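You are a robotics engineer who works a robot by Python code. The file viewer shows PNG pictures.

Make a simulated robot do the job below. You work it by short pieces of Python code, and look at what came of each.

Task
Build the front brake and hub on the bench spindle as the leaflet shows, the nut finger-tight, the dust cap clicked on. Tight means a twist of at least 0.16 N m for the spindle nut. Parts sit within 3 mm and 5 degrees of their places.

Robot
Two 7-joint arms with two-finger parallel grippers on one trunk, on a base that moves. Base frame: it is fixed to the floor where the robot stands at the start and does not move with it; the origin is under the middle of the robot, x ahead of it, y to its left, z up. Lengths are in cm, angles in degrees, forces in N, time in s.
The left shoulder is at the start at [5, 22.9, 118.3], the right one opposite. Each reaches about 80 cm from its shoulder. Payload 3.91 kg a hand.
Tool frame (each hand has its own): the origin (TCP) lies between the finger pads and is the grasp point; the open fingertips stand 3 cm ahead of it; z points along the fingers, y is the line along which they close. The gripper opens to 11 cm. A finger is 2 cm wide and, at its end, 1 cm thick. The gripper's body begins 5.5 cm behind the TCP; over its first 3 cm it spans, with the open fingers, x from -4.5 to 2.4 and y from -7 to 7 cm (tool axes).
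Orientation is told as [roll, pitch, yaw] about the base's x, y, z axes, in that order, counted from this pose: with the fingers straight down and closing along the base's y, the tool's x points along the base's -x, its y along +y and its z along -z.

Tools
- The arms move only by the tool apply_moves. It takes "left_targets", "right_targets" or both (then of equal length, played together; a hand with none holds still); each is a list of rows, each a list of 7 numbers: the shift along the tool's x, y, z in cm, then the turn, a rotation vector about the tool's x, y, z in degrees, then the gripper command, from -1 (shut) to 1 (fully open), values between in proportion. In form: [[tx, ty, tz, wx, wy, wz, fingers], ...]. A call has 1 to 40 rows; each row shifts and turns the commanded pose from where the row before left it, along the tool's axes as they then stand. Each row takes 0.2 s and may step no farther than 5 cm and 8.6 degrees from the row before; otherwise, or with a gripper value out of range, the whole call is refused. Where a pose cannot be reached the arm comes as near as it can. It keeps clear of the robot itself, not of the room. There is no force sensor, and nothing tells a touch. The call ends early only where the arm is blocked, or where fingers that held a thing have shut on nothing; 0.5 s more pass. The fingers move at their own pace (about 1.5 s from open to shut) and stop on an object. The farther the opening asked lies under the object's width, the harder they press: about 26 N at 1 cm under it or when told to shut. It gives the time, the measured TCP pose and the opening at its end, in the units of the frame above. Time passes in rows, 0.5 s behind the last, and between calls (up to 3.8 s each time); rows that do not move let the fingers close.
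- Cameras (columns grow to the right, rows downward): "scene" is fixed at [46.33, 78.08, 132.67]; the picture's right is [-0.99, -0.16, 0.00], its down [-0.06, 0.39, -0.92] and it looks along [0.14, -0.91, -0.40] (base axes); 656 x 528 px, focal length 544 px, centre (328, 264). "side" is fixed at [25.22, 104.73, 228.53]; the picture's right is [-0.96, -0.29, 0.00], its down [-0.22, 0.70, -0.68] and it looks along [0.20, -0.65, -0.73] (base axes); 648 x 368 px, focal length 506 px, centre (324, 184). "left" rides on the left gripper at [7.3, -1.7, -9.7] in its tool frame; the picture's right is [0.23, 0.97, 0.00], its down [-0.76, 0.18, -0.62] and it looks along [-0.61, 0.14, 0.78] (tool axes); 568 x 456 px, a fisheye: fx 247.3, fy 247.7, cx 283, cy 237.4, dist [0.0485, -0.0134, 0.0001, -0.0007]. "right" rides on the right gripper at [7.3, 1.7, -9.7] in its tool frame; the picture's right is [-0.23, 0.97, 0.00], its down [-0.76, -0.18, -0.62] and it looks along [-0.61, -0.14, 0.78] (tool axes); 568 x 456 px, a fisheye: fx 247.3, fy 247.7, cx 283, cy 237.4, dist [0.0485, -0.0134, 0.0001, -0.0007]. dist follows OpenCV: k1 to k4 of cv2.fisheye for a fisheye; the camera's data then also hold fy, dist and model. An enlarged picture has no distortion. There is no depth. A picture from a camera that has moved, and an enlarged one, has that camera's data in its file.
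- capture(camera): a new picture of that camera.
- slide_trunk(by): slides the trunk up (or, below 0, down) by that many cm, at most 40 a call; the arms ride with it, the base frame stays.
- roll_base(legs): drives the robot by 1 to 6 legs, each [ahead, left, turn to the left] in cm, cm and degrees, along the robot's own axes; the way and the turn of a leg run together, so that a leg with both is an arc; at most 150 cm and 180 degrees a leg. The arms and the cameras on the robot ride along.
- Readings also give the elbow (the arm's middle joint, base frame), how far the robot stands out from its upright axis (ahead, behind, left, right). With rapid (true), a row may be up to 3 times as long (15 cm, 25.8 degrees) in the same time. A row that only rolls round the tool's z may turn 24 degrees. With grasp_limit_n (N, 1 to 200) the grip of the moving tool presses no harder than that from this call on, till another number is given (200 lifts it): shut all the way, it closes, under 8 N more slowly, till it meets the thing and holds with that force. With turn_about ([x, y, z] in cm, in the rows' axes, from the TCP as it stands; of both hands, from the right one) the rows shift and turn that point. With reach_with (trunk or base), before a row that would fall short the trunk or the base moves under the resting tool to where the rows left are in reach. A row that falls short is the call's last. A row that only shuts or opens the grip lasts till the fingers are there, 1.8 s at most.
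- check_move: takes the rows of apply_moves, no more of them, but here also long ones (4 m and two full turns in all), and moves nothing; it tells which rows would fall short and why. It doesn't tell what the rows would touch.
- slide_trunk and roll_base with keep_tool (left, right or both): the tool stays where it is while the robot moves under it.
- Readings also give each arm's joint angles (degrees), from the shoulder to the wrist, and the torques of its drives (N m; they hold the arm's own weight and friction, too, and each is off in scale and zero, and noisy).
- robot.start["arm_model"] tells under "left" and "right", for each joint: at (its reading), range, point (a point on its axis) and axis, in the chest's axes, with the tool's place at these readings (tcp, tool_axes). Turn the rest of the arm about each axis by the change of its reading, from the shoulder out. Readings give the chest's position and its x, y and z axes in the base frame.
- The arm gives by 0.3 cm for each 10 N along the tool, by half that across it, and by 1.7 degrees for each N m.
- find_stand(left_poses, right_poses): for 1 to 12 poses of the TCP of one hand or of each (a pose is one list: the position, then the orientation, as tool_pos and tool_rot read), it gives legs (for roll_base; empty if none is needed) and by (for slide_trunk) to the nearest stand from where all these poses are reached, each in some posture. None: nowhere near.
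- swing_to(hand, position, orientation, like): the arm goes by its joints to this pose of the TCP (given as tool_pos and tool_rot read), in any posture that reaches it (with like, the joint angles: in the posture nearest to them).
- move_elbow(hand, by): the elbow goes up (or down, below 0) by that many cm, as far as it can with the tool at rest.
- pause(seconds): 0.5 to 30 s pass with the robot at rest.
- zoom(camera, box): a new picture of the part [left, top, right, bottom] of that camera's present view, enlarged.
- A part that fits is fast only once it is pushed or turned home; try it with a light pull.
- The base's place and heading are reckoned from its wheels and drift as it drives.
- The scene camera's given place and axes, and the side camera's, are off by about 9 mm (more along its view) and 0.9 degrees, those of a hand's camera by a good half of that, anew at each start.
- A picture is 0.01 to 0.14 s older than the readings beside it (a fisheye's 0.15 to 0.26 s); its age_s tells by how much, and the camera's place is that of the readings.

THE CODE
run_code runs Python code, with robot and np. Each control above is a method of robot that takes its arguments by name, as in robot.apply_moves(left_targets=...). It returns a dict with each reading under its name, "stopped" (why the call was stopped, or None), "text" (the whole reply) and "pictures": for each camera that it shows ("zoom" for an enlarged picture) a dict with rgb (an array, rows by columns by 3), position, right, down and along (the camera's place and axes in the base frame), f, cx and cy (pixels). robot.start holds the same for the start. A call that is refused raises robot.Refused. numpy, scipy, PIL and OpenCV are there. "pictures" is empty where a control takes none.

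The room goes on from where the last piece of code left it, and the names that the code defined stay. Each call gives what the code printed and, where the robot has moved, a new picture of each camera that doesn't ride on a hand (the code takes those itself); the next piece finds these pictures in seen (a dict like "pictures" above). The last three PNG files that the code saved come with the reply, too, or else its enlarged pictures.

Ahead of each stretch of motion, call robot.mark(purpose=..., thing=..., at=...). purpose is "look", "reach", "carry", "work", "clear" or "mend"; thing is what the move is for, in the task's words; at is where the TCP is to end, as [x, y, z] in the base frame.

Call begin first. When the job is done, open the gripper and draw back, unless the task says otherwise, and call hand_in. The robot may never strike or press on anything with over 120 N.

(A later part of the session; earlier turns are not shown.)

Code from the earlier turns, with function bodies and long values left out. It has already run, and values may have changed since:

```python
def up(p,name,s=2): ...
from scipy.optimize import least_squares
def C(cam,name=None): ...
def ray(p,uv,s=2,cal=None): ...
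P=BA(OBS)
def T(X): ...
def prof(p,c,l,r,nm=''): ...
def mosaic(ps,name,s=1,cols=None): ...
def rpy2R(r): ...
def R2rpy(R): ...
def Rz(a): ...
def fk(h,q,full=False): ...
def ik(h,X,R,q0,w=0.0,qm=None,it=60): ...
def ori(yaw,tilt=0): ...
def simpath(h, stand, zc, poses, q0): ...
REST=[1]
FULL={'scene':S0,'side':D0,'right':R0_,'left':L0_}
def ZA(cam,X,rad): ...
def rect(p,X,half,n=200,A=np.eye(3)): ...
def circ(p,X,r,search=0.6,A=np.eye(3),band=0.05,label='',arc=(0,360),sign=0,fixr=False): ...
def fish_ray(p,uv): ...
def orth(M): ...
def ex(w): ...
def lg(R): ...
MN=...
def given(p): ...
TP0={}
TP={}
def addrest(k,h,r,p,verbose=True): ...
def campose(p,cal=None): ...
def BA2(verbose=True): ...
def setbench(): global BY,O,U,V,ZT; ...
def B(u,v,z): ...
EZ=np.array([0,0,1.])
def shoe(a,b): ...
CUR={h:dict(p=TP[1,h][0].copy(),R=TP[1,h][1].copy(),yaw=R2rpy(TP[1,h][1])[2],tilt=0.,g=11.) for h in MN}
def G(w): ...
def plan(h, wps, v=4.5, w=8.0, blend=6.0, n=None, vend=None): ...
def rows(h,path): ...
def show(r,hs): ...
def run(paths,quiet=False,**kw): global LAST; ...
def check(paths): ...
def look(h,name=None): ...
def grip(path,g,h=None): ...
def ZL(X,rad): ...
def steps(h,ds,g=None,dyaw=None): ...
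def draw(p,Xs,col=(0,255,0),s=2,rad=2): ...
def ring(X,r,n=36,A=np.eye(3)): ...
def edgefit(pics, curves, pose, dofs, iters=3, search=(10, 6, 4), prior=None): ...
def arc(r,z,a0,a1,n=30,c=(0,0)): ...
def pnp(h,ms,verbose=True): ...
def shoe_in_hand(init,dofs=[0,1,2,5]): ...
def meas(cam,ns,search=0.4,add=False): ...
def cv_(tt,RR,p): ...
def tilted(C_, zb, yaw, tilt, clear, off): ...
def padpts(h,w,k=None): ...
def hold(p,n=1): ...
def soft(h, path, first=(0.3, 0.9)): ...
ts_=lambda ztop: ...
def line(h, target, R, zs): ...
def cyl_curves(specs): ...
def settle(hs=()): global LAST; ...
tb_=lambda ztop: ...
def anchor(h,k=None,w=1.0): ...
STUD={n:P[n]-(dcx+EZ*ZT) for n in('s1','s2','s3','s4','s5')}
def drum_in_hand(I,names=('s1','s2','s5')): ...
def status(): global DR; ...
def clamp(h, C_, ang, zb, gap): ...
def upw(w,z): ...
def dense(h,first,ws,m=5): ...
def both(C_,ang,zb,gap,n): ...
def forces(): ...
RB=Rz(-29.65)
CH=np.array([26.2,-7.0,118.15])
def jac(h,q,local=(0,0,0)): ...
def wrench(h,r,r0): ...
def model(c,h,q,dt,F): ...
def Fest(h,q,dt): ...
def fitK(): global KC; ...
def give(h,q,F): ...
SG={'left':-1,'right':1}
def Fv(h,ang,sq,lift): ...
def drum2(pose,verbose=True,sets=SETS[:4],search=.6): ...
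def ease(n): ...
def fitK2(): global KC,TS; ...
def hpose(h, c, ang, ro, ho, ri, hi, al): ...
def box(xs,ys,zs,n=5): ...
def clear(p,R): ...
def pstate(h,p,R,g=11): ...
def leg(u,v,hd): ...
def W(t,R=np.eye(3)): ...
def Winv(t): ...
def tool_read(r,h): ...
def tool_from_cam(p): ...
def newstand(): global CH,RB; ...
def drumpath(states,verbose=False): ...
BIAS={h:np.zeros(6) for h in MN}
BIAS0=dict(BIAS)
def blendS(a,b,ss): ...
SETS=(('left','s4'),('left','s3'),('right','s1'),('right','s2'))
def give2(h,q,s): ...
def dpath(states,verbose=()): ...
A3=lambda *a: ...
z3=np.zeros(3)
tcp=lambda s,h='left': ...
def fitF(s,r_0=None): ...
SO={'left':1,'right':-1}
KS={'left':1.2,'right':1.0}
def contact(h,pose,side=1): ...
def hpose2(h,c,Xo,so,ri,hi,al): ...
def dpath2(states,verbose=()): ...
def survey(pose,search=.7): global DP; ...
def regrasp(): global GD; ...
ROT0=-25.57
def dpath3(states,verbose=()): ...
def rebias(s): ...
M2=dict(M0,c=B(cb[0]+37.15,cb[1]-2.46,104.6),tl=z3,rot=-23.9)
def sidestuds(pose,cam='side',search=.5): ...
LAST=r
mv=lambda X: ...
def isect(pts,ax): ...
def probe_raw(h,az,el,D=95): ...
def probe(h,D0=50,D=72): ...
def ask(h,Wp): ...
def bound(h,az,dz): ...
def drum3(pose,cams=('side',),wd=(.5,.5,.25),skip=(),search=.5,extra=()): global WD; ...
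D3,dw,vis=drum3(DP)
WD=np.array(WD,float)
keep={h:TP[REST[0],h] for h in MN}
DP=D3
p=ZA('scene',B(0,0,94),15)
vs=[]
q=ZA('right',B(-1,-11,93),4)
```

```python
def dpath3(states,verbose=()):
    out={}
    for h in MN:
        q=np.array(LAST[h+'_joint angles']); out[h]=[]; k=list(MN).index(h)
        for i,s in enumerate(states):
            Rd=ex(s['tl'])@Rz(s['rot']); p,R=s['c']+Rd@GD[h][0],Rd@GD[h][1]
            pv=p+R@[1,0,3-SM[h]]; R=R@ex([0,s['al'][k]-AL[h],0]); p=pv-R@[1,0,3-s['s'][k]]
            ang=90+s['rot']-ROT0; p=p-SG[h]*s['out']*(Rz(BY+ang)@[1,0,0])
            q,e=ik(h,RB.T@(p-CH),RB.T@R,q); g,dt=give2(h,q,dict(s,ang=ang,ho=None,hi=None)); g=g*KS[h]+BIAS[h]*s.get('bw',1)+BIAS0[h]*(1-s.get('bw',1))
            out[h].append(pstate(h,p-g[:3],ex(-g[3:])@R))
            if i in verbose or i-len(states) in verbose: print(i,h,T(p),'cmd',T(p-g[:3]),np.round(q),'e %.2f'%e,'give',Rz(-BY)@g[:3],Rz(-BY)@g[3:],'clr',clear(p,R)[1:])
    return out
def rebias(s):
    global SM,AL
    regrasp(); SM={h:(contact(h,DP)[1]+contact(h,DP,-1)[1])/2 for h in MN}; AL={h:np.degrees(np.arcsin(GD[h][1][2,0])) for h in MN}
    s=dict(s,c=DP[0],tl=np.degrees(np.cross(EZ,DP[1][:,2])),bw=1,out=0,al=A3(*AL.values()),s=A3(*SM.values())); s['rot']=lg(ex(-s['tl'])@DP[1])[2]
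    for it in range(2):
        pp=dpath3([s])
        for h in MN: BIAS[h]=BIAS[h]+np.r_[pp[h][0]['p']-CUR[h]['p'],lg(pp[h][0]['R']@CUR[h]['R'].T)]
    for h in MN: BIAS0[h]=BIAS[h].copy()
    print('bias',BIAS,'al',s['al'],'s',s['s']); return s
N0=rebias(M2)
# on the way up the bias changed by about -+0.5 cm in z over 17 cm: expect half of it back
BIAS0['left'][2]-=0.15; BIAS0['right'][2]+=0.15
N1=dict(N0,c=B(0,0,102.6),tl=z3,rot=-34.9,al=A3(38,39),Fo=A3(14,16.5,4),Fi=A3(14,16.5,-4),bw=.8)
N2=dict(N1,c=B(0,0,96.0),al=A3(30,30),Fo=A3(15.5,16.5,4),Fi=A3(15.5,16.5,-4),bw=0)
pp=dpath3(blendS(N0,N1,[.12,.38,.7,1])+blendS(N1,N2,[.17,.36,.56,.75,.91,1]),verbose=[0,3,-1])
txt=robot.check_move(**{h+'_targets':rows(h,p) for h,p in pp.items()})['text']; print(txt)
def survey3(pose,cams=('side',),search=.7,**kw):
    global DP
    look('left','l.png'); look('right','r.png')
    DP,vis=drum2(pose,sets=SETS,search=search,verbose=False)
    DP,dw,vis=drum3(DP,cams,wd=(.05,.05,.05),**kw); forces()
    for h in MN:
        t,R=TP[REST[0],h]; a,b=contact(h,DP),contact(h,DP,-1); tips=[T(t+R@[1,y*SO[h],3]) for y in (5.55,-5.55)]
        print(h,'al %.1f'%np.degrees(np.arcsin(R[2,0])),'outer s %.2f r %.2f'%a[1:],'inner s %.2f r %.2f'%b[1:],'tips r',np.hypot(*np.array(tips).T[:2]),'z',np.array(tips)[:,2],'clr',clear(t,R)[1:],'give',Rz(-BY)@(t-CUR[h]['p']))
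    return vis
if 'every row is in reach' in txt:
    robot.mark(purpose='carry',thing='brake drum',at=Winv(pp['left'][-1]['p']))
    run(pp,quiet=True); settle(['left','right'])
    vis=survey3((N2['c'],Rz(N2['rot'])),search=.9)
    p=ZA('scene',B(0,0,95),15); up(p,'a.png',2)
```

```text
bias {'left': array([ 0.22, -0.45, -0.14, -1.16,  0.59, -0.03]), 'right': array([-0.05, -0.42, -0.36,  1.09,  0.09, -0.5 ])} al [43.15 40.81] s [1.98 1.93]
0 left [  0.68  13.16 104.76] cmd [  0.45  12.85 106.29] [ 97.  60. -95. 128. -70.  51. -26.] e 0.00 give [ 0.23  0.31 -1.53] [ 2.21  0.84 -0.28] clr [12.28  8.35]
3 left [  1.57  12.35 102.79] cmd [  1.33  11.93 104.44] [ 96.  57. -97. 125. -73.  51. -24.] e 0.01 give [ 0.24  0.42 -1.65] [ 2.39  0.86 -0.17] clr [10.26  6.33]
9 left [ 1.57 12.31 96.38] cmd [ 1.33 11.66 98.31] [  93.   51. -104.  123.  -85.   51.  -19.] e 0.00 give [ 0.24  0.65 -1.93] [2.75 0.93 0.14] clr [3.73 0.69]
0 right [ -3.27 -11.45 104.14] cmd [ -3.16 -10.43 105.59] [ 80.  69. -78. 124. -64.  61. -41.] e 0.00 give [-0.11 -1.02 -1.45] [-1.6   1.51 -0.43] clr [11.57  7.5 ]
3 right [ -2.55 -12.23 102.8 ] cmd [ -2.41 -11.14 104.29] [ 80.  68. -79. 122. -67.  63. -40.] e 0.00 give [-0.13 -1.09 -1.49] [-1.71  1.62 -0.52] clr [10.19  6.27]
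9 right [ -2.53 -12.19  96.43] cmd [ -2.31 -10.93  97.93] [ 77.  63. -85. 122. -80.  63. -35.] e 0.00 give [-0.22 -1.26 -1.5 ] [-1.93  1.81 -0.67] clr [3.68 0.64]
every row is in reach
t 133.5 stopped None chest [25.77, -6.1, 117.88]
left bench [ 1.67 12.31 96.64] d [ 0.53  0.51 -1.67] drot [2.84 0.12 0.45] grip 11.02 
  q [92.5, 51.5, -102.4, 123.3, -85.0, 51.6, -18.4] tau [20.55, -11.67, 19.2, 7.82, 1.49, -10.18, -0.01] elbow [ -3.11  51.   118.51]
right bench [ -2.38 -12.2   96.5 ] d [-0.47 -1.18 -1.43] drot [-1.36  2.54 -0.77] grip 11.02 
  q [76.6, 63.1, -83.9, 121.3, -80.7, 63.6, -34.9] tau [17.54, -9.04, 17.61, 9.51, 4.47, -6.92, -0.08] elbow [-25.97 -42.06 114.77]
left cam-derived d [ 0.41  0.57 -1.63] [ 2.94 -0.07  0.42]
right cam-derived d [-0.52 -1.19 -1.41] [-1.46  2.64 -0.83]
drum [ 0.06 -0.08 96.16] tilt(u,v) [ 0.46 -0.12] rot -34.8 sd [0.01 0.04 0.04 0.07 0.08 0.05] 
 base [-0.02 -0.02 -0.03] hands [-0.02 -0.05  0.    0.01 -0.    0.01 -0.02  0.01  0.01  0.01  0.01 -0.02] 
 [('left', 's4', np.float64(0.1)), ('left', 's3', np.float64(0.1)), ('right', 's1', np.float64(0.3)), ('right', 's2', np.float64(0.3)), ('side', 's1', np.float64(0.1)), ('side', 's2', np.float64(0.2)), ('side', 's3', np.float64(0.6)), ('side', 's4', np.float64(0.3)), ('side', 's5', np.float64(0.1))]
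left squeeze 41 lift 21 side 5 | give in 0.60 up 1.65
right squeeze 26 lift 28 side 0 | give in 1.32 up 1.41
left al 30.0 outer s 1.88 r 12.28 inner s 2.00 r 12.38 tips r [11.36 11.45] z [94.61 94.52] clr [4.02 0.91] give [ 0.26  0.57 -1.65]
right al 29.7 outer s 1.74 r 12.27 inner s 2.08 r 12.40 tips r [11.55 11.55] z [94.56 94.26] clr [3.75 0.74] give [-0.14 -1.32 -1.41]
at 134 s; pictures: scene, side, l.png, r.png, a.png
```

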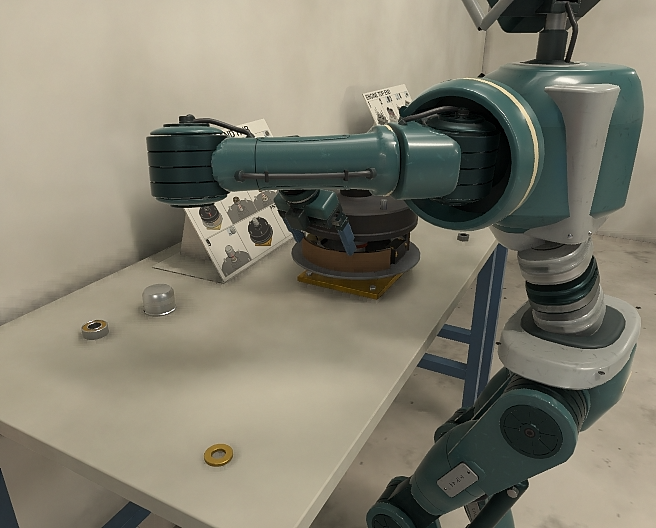

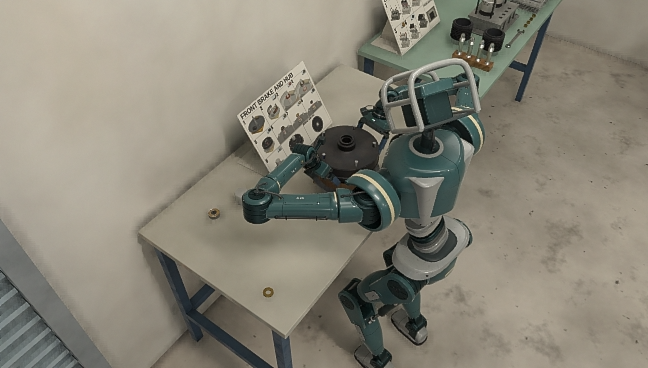

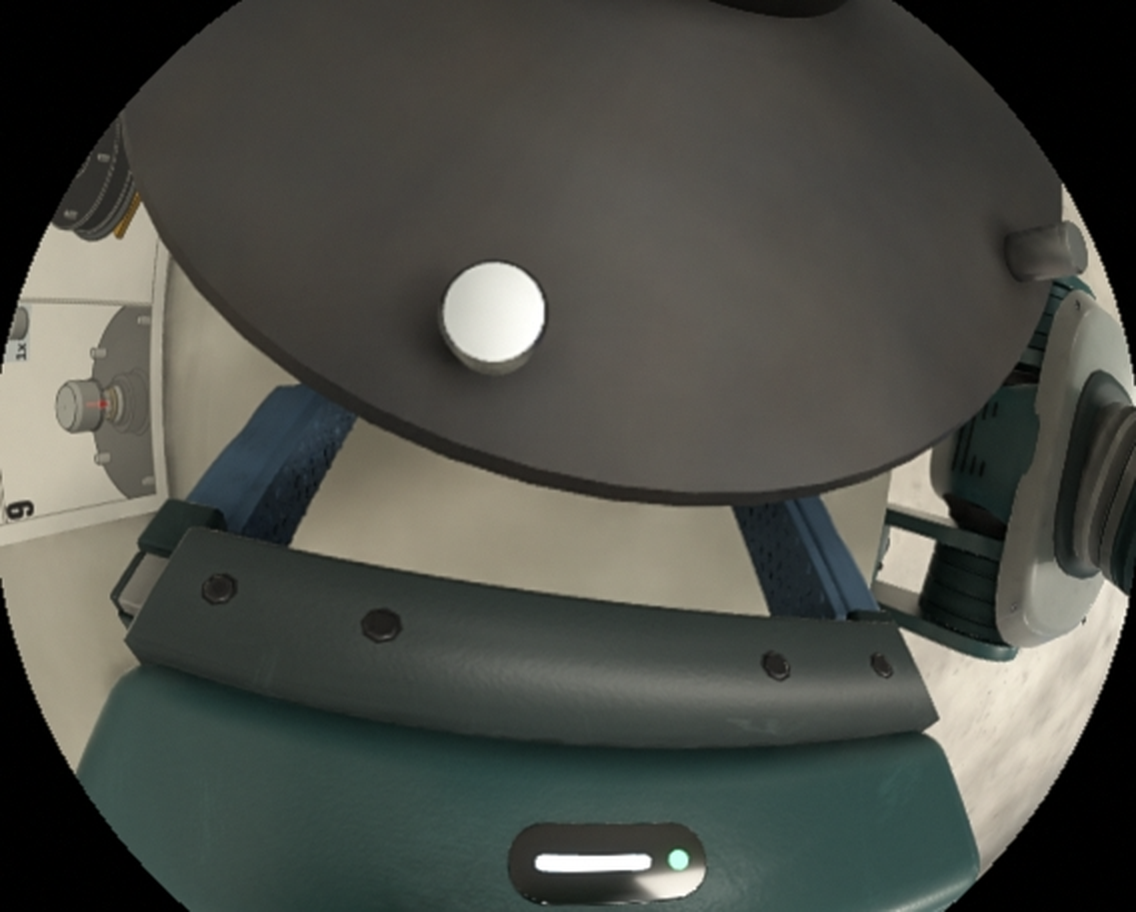

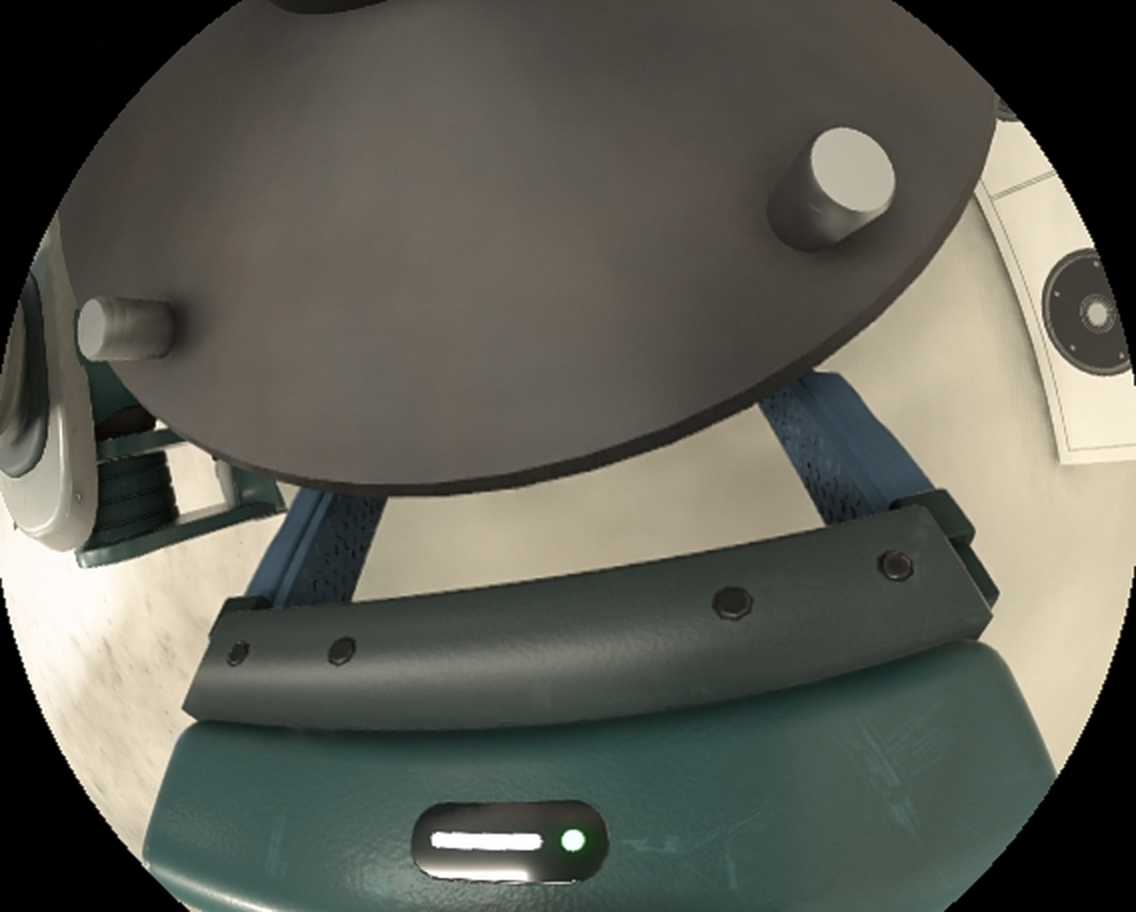

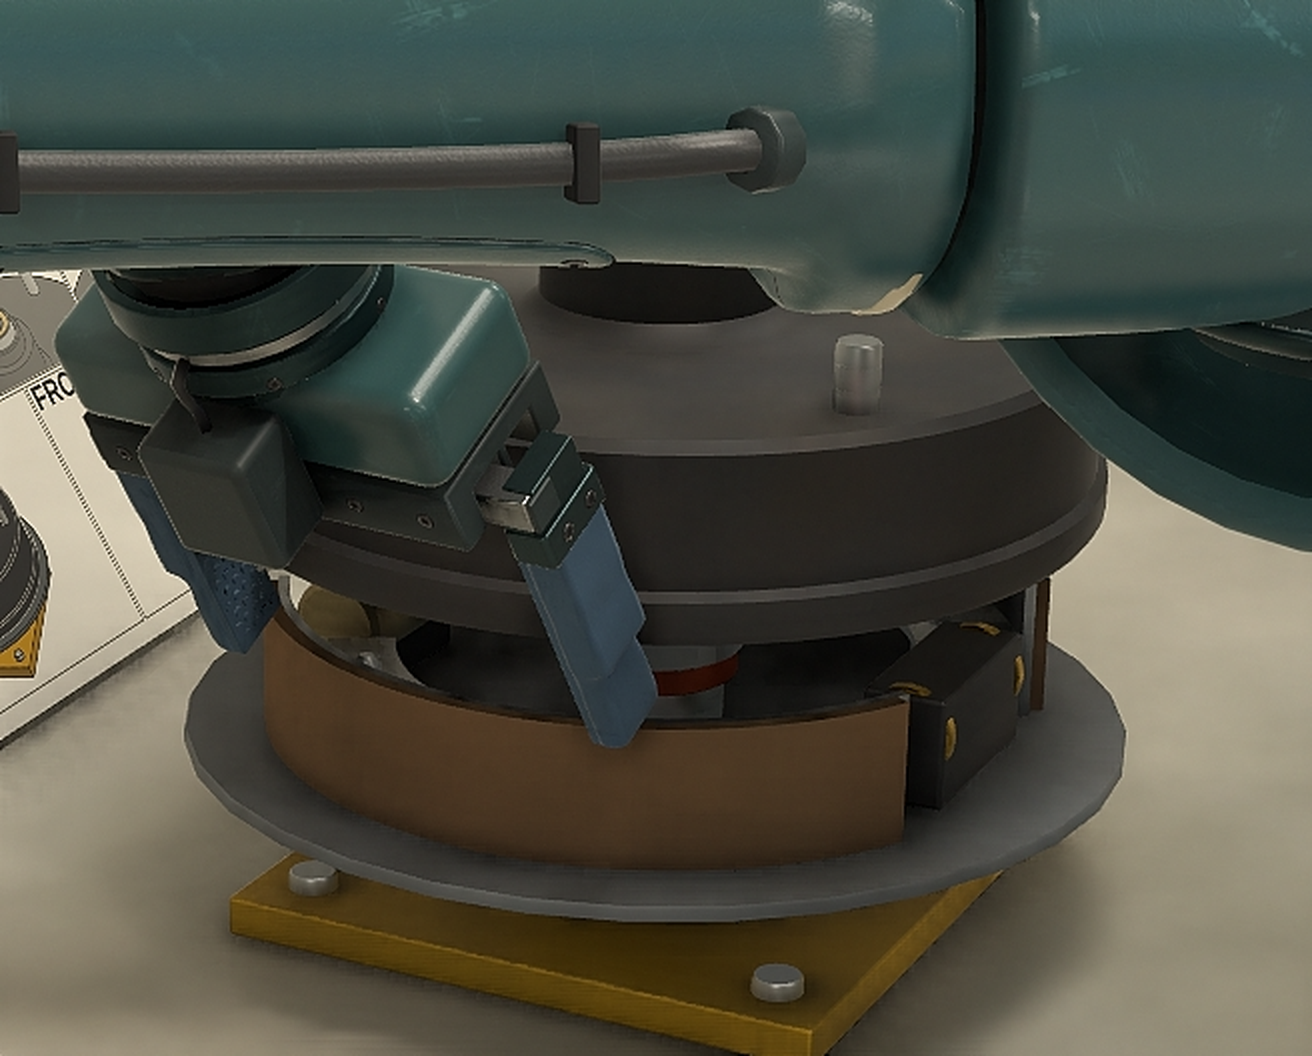

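```python
N3=rebias(N2)
N4=dict(N3,c=B(0,0,94.6),tl=z3,rot=-34.9,al=A3(29.5,29.5),Fo=A3(14.5,16.5,4),Fi=A3(14.5,16.5,-4))
N5=dict(N4,c=B(0,0,92.5),al=A3(29,29),Fo=A3(14,16.5,4),Fi=A3(14,16.5,-4))
pp=dpath3(blendS(N3,N4,[.2,.6,1])+blendS(N4,N5,[.25,.47,.68,.87,1]),verbose=[-1])
robot.mark(purpose='carry',thing='brake drum',at=Winv(pp['left'][-1]['p']))
run(pp,quiet=True); settle(['left','right'])
vis=survey3((N5['c'],Rz(N5['rot'])),search=.9)
p=ZA('scene',B(0,0,94),15); up(p,'a.png',2)
```

```text
bias {'left': array([ 0.21, -0.53, -0.01, -1.18,  0.61,  0.22]), 'right': array([ 0.  , -0.5 , -0.11,  0.96,  0.37, -0.66])} al [30.48 29.26] s [1.94 1.91]
7 left [ 1.56 12.3  92.94] cmd [ 1.34 11.72 94.65] [  89.   50. -105.  122.  -90.   49.  -18.] e 0.00 give [ 0.21  0.58 -1.71] [2.62 0.95 0.44] clr [0.27 0.26]
7 right [ -2.53 -12.16  92.97] cmd [ -2.32 -10.87  94.42] [ 73.  62. -87. 120. -85.  60. -35.] e 0.00 give [-0.21 -1.28 -1.46] [-2.01  2.04 -0.78] clr [0.18 0.26]
t 136.0 stopped None chest [25.77, -6.1, 117.87]
left bench [ 1.46 12.5  93.03] d [ 0.36  0.7  -1.62] drot [ 2.68 -0.15  0.63] grip 11.02 
  q [90.5, 50.1, -107.2, 122.1, -90.0, 47.6, -17.7] tau [20.27, -10.22, 18.57, 9.8, 1.16, -8.94, -0.25] elbow [ -3.16  50.13 117.54]
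right bench [ -2.6  -11.89  92.9 ] d [-0.59 -0.88 -1.52] drot [-1.08  2.1  -0.66] grip 11.02 
  q [73.5, 62.2, -87.3, 120.1, -84.9, 59.4, -35.9] tau [17.9, -7.04, 17.58, 9.72, 3.82, -6.11, -0.08] elbow [-25.93 -41.85 113.64]
left cam-derived d [ 0.32  0.67 -1.53] [ 2.66 -0.13  0.61]
right cam-derived d [-0.59 -1.06 -1.51] [-1.13  2.14 -0.61]
drum [-0.05  0.11 92.55] tilt(u,v) [ 0.41 -0.3 ] rot -34.8 sd [0.01 0.04 0.04 0.07 0.08 0.05] 
 base [ 0.   -0.03 -0.02] hands [ 0.   -0.02  0.01  0.    0.    0.    0.01 -0.04  0.03  0.01  0.01 -0.03] 
 [('left', 's4', np.float64(0.0)), ('left', 's3', np.float64(0.0)), ('right', 's1', np.float64(0.4)), ('right', 's2', np.float64(0.3)), ('side', 's1', np.float64(0.2)), ('side', 's2', np.float64(0.1)), ('side', 's3', np.float64(0.6)), ('side', 's4', np.float64(0.3)), ('side', 's5', np.float64(0.5))]
left squeeze 33 lift 22 side 2 | give in 0.71 up 1.57
right squeeze 20 lift 28 side 0 | give in 1.20 up 1.49
left al 29.0 outer s 1.88 r 12.29 inner s 2.00 r 12.38 tips r [11.6  11.58] z [90.97 90.91] clr [0.44 0.36] give [ 0.13  0.7  -1.57]
right al 29.4 outer s 1.74 r 12.27 inner s 2.06 r 12.40 tips r [11.48 11.36] z [90.93 90.69] clr [0.19 0.13] give [-0.23 -1.18 -1.49]
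at 136 s; pictures: scene, side, l.png, r.png, a.png
```

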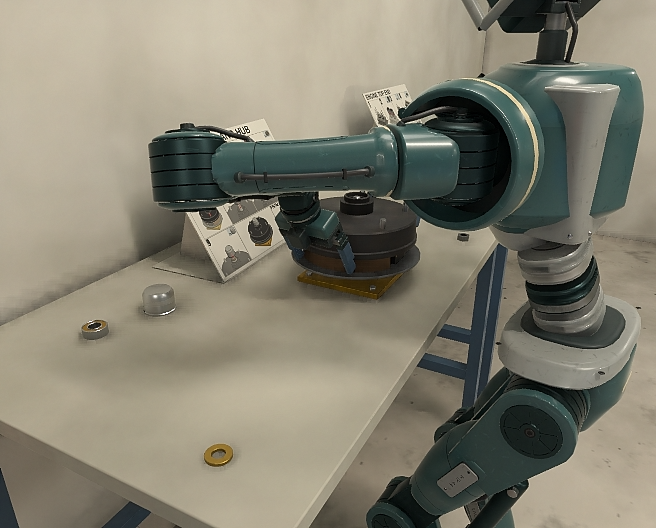

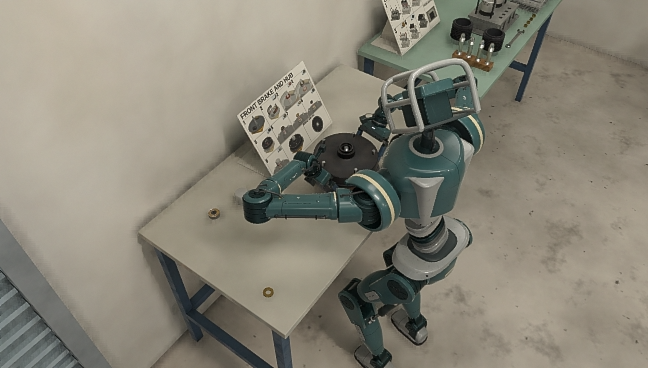

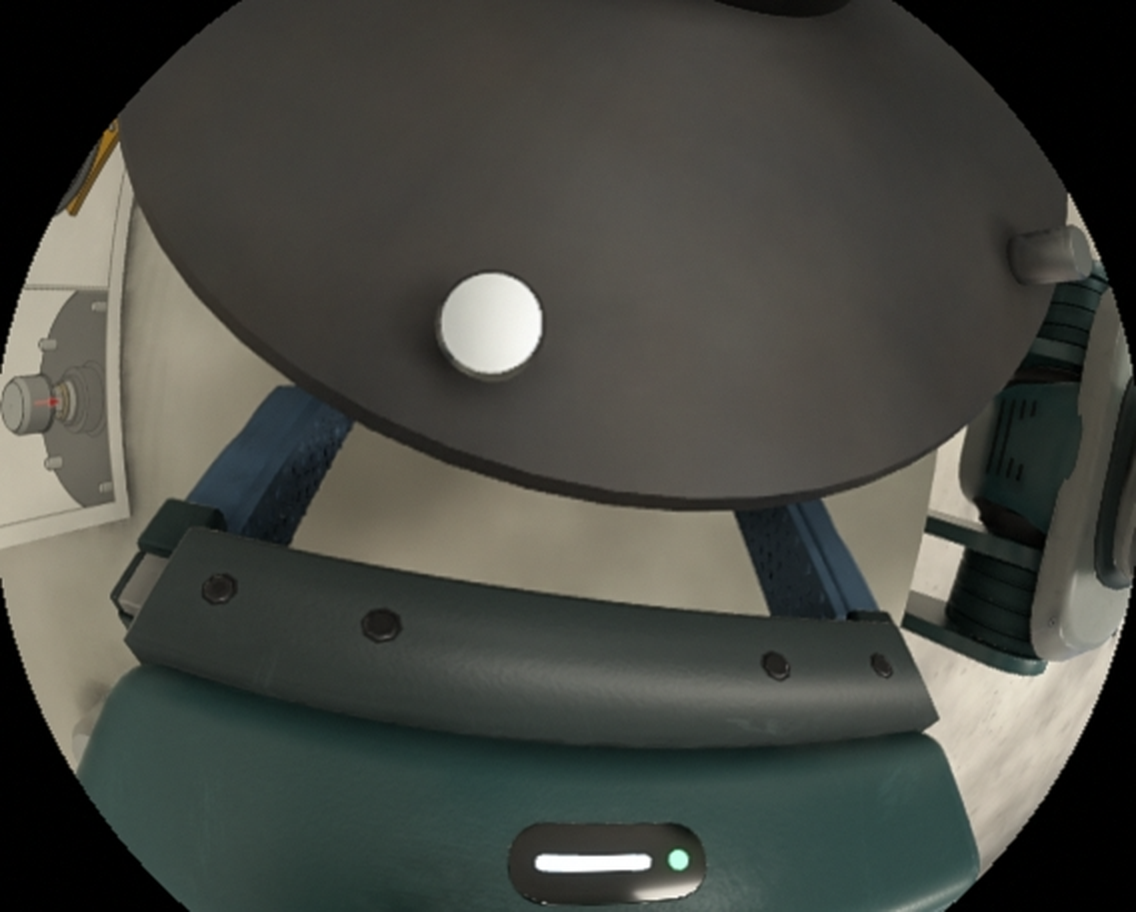

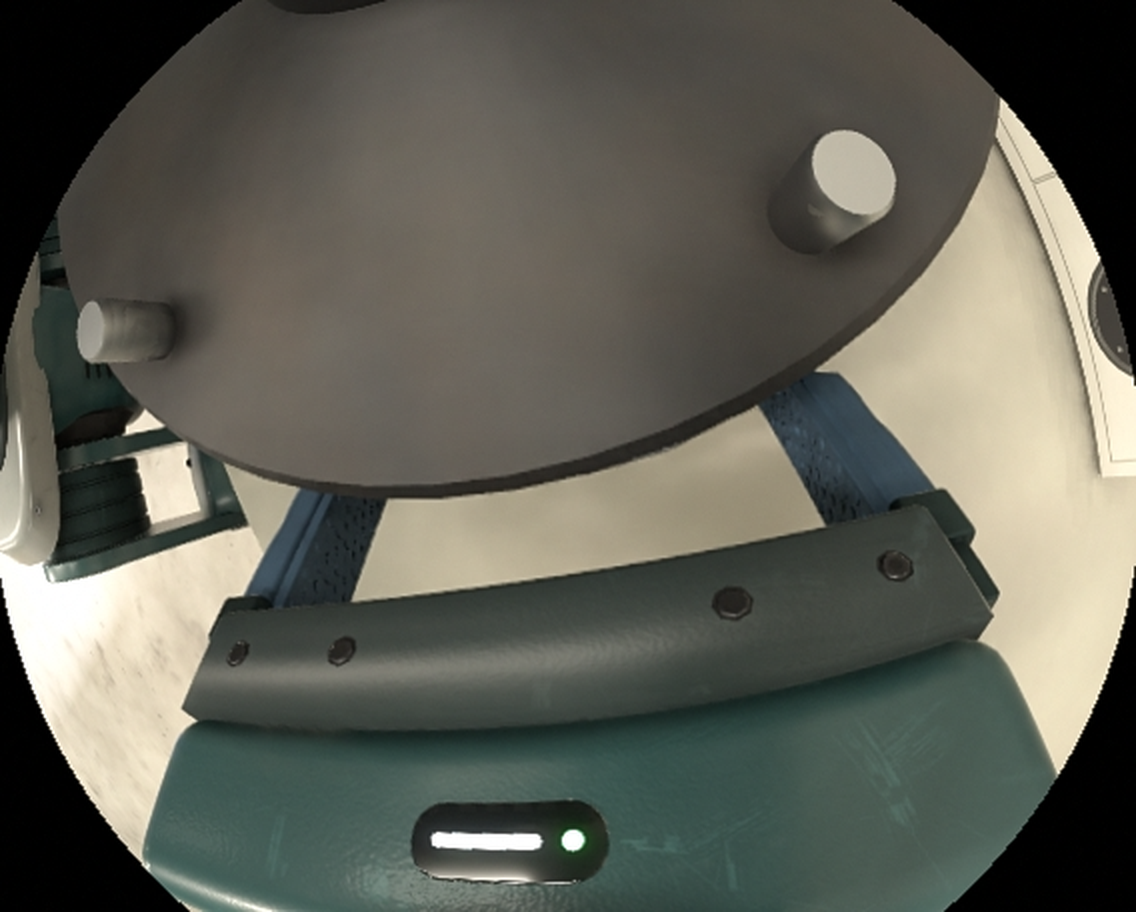

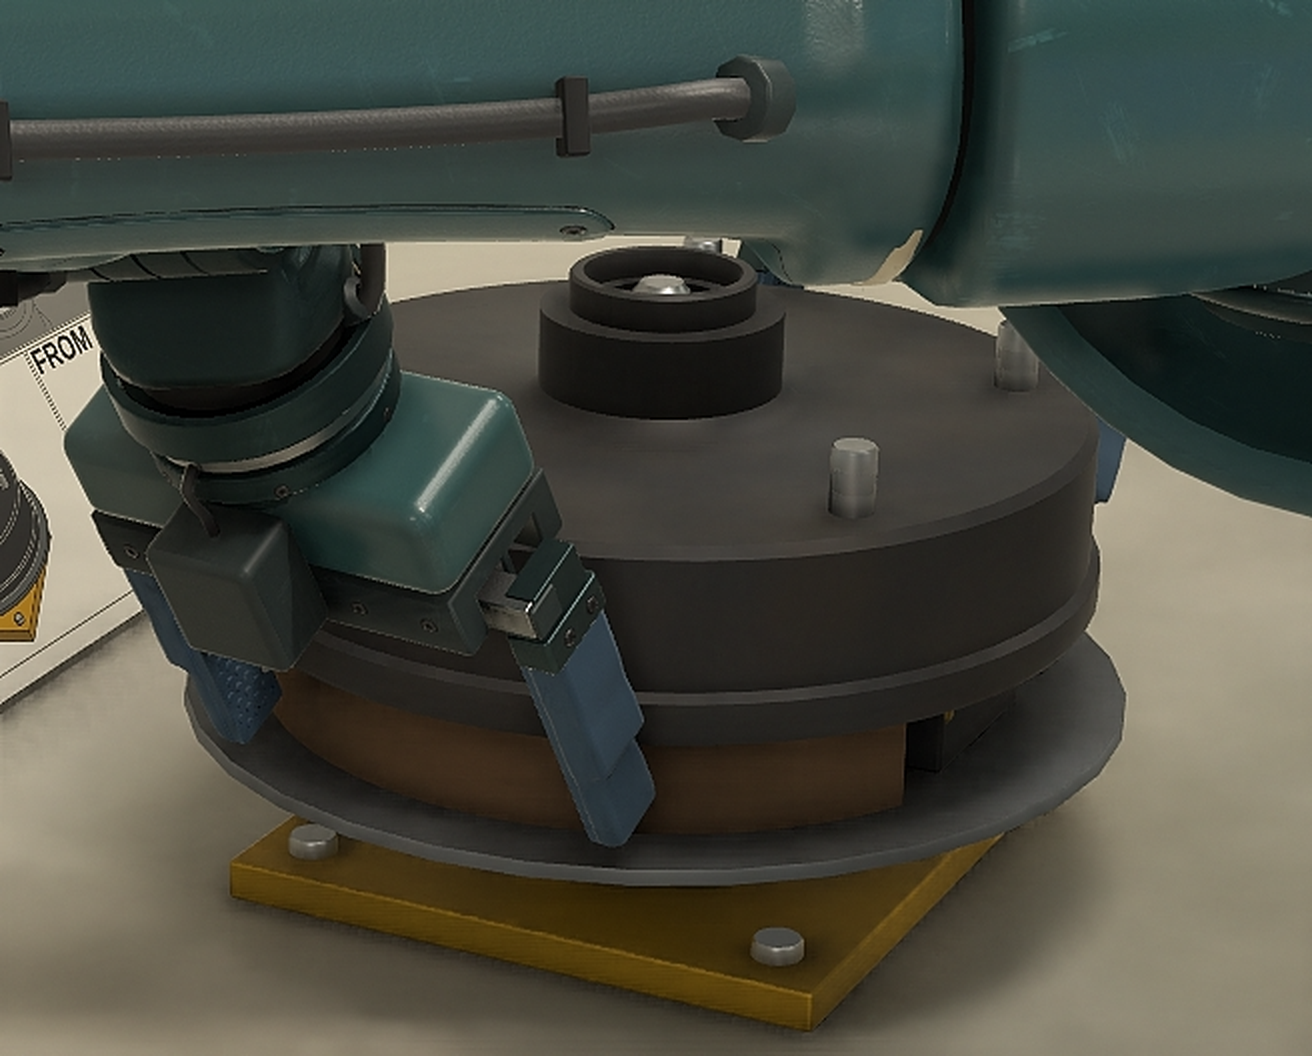

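```python
N6=rebias(N5)
def slideS(b,s,al,sq,cl=.28): 
    return dict(b,c=B(0,0,89.5+cl+min(2*np.sin(np.radians(al)),(1.28+s*np.sin(np.radians(al)))*np.tan(np.radians(al)))+s*np.cos(np.radians(al))),tl=z3,al=A3(al,al),s=A3(s,s),Fo=A3(sq,16.5,4),Fi=A3(sq,16.5,-4))
N7=slideS(N6,1.3,24,11.3); print(T(N7['c']))
pp=dpath3(blendS(N6,N7,[.2,.4,.6,.8,1]),verbose=[-1])
robot.mark(purpose='carry',thing='brake drum',at=Winv(pp['left'][-1]['p']))
run(pp,quiet=True); settle(['left','right'])
vis=survey3((N7['c'],Rz(N7['rot'])),search=.9)
p=ZA('scene',B(0,0,94),15); up(p,'a.png',2)
```

```text
bias {'left': array([ 0.18, -0.38,  0.13, -1.3 ,  0.35,  0.38]), 'right': array([ 0.01, -0.39, -0.15,  1.13, -0.07, -0.57])} al [29.45 28.91] s [1.94 1.9 ]
[ 0.    0.   91.77]
4 left [ 1.55 12.52 92.92] cmd [ 1.47 11.98 94.53] [  92.   47. -108.  122.  -91.   52.  -14.] e 0.01 give [ 0.08  0.54 -1.61] [2.13 0.7  0.61] clr [0.23 0.62]
4 right [ -2.52 -12.36  92.92] cmd [ -2.29 -11.35  94.47] [ 76.  60. -88. 120. -88.  64. -31.] e 0.01 give [-0.23 -1.02 -1.55] [-1.36  1.65 -0.74] clr [0.13 0.62]
t 138.0 stopped None chest [25.77, -6.1, 117.87]
left bench [ 1.54 12.61 92.73] d [ 0.26  0.58 -1.8 ] drot [ 3.2  -0.34  0.62] grip 11.02 
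  q [92.5, 46.6, -108.0, 121.3, -91.1, 52.8, -13.7] tau [21.84, -8.79, 18.8, 7.53, 0.86, -8.41, -0.15] elbow [ -1.93  48.75 118.14]
right bench [ -2.54 -12.33  93.03] d [-0.55 -0.86 -1.44] drot [-1.59  2.17 -0.97] grip 11.02 
  q [76.0, 60.0, -88.3, 120.6, -88.9, 64.7, -30.6] tau [17.71, -6.48, 17.22, 8.58, 3.18, -5.76, -0.01] elbow [-24.47 -41.77 113.84]
left cam-derived d [ 0.26  0.57 -1.73] [ 3.04 -0.25  0.59]
right cam-derived d [-0.58 -0.9  -1.37] [-1.59  2.25 -0.9 ]
drum [-0.08 -0.07 91.68] tilt(u,v) [-0.58  0.89] rot -34.7 sd [0.02 0.05 0.05 0.08 0.09 0.05] 
 base [-0.01 -0.04 -0.04] hands [-0.   -0.06  0.1   0.    0.02  0.01 -0.01 -0.02 -0.05  0.    0.01 -0.04] 
 [('left', 's4', np.float64(0.1)), ('left', 's3', np.float64(0.3)), ('right', 's1', np.float64(0.5)), ('right', 's2', np.float64(0.4)), ('side', 's1', np.float64(0.3)), ('side', 's2', np.float64(0.5)), ('side', 's3', np.float64(0.8)), ('side', 's4', np.float64(0.6)), ('side', 's5', np.float64(0.4))]
left squeeze 29 lift 25 side 3 | give in 0.51 up 1.67
right squeeze 19 lift 27 side 0 | give in 1.12 up 1.45
left al 23.1 outer s 1.15 r 12.29 inner s 1.12 r 12.38 tips r [11.85 11.88] z [90.56 90.43] clr [0.16 0.63] give [ 0.09  0.51 -1.67]
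right al 23.2 outer s 1.22 r 12.28 inner s 1.33 r 12.39 tips r [11.96 11.97] z [90.77 90.53] clr [0.28 0.74] give [-0.27 -1.09 -1.45]
at 138 s; pictures: scene, side, l.png, r.png, a.png
```

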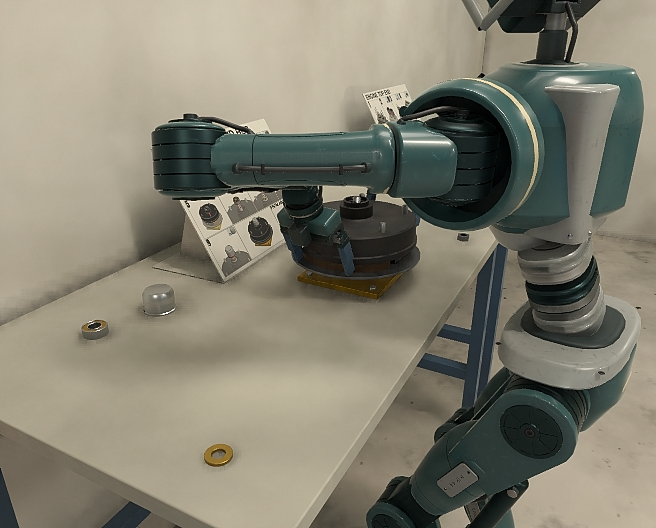

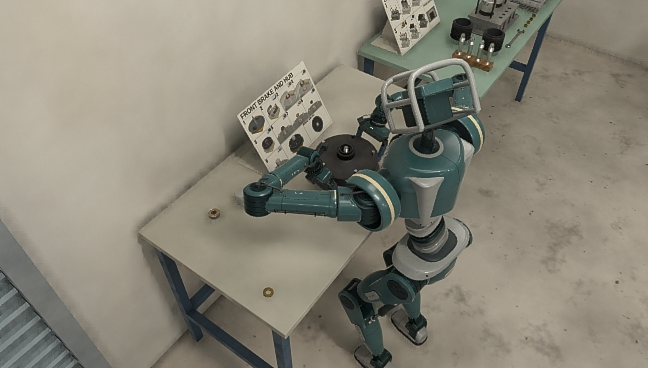

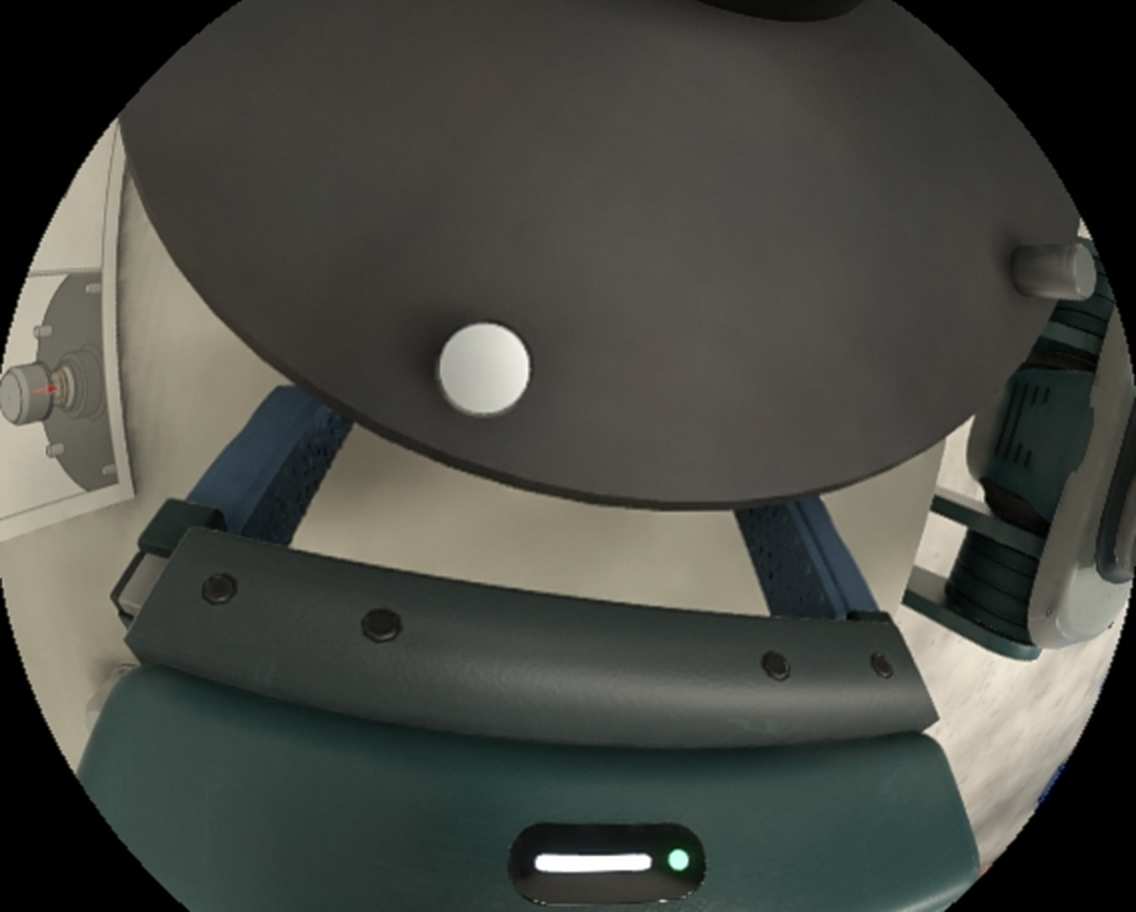

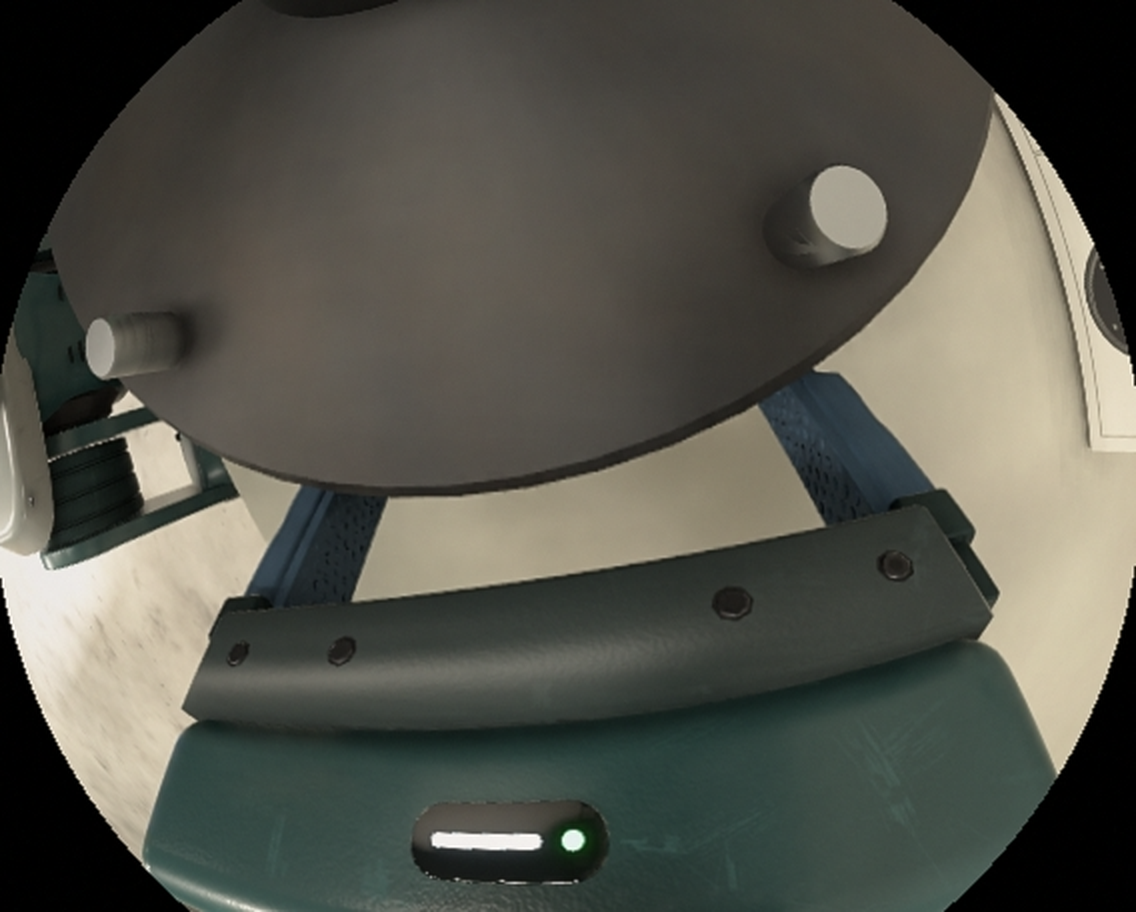

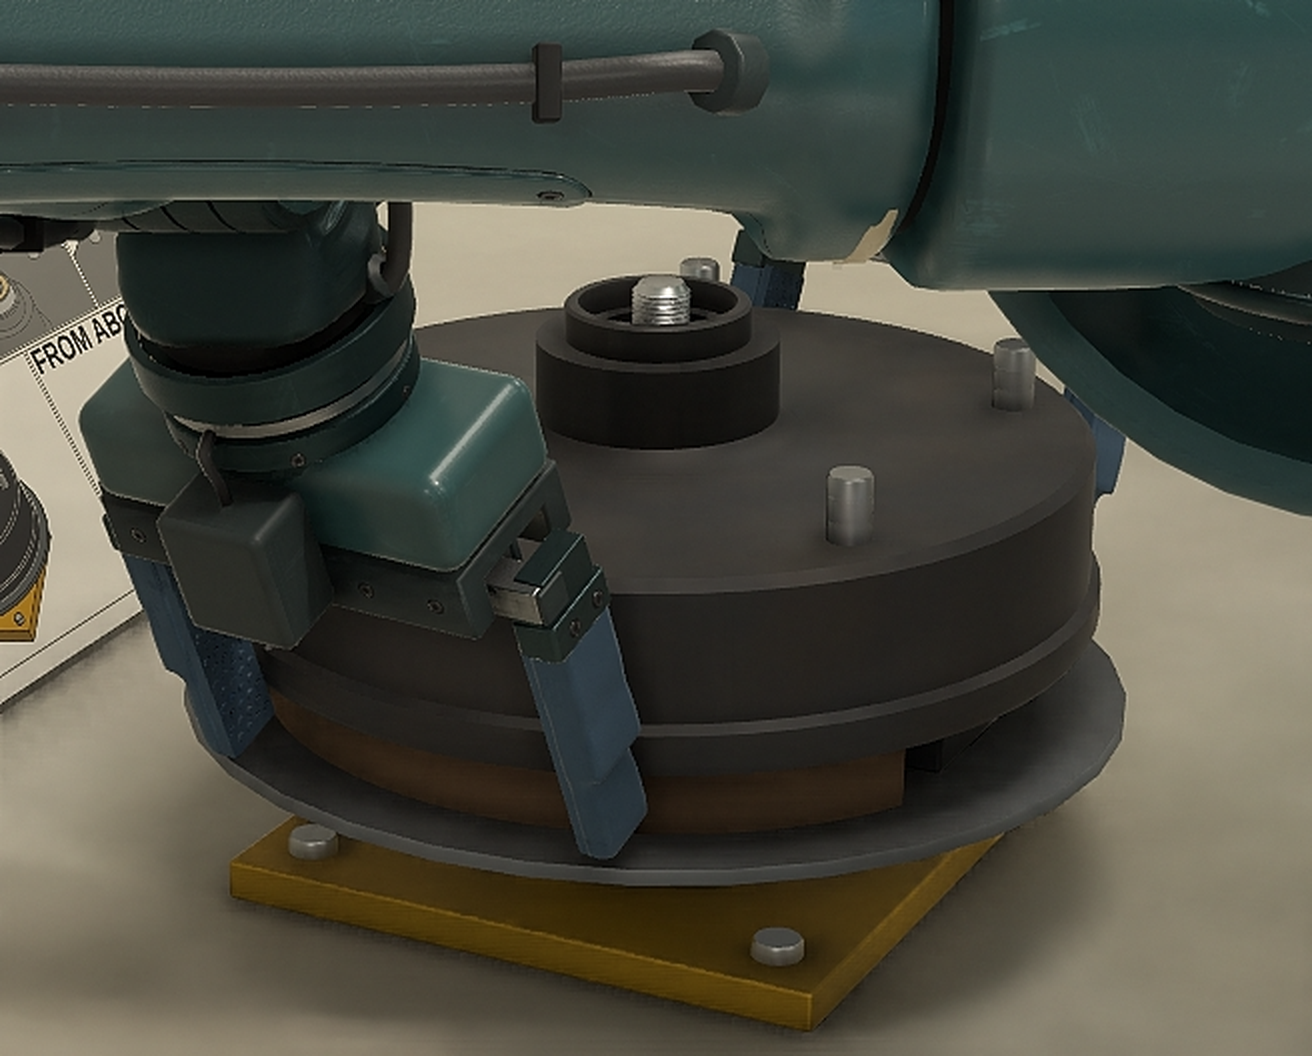

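```python
N8=rebias(N7)
N9=slideS(N8,0.6,18.5,12.9,cl=.22); print(T(N9['c']))
pp=dpath3(blendS(N8,N9,[.2,.4,.6,.8,1]),verbose=[-1])
robot.mark(purpose='carry',thing='brake drum',at=Winv(pp['left'][-1]['p']))
run(pp,quiet=True); settle(['left','right'])
vis=survey3((N9['c'],Rz(N9['rot'])),search=.9)
p=ZA('scene',B(0,0,94),15); up(p,'a.png',2)
```

```text
bias {'left': array([ 0.17, -0.42,  0.08, -0.41,  0.1 ,  0.34]), 'right': array([-0.05, -0.45, -0.05,  0.29,  0.14, -0.82])} al [22.42 23.93] s [1.14 1.27]
[ 0.    0.   90.78]
4 left [ 1.62 12.62 92.74] cmd [ 1.5  12.   94.45] [  94.   44. -109.  121.  -93.   56.  -10.] e 0.01 give [ 0.13  0.63 -1.71] [3.22 0.72 0.76] clr [0.22 0.89]
4 right [ -2.52 -12.47  92.74] cmd [ -2.25 -11.27  94.23] [ 77.  58. -90. 121. -93.  68. -27.] e 0.01 give [-0.27 -1.21 -1.49] [-2.35  1.67 -1.19] clr [0.19 0.9 ]
t 140.0 stopped None chest [25.65, -5.95, 117.92]
left bench [ 1.66 12.74 93.39] d [ 0.39  0.66 -1.06] drot [ 3.1  -0.95  0.24] grip 11.02 
  q [94.7, 44.3, -108.4, 121.3, -92.2, 57.0, -11.3] tau [16.04, -9.63, 15.42, 6.23, 0.82, -8.56, 0.0] elbow [ -1.33  47.65 119.28]
right bench [ -2.39 -12.6   93.16] d [-0.55 -1.22 -1.07] drot [-2.34  2.23 -0.75] grip 11.02 
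  q [78.0, 57.6, -89.2, 120.9, -92.4, 69.2, -27.0] tau [14.37, -7.88, 15.04, 8.63, 3.08, -6.41, 0.03] elbow [-23.32 -40.95 114.21]
left cam-derived d [ 0.29  0.68 -0.95] [ 3.08 -0.83  0.34]
right cam-derived d [-0.66 -1.17 -1.02] [-2.45  2.35 -0.83]
drum [ 0.27  0.35 90.43] tilt(u,v) [ 0.85 -3.36] rot -34.8 sd [0.05 0.18 0.07 0.59 0.21 0.15] 
 base [0.02 0.04 0.04] hands [ 0.    0.    0.    0.    0.    0.    0.05  0.09  0.   -0.01  0.    0.02] 
 [('right', 's1', np.float64(0.4)), ('right', 's2', np.float64(0.2)), ('side', 's3', np.float64(3.3)), ('side', 's4', np.float64(4.9))]
left squeeze 35 lift 10 side 3 | give in 0.82 up 1.01
right squeeze 25 lift 18 side 0 | give in 1.16 up 1.04
left al 18.4 outer s -0.53 r 11.95 inner s -0.02 r 11.90 tips r [12.33 12.34] z [90.85 90.98] clr [0.88 1.11] give [ 0.12  0.82 -1.01]
right al 17.9 outer s -0.86 r 12.30 inner s -0.20 r 12.37 tips r [12.08 12.16] z [90.65 90.63] clr [0.63 0.85] give [-0.15 -1.15 -1.04]
at 140 s; pictures: scene, side, l.png, r.png, a.png
```

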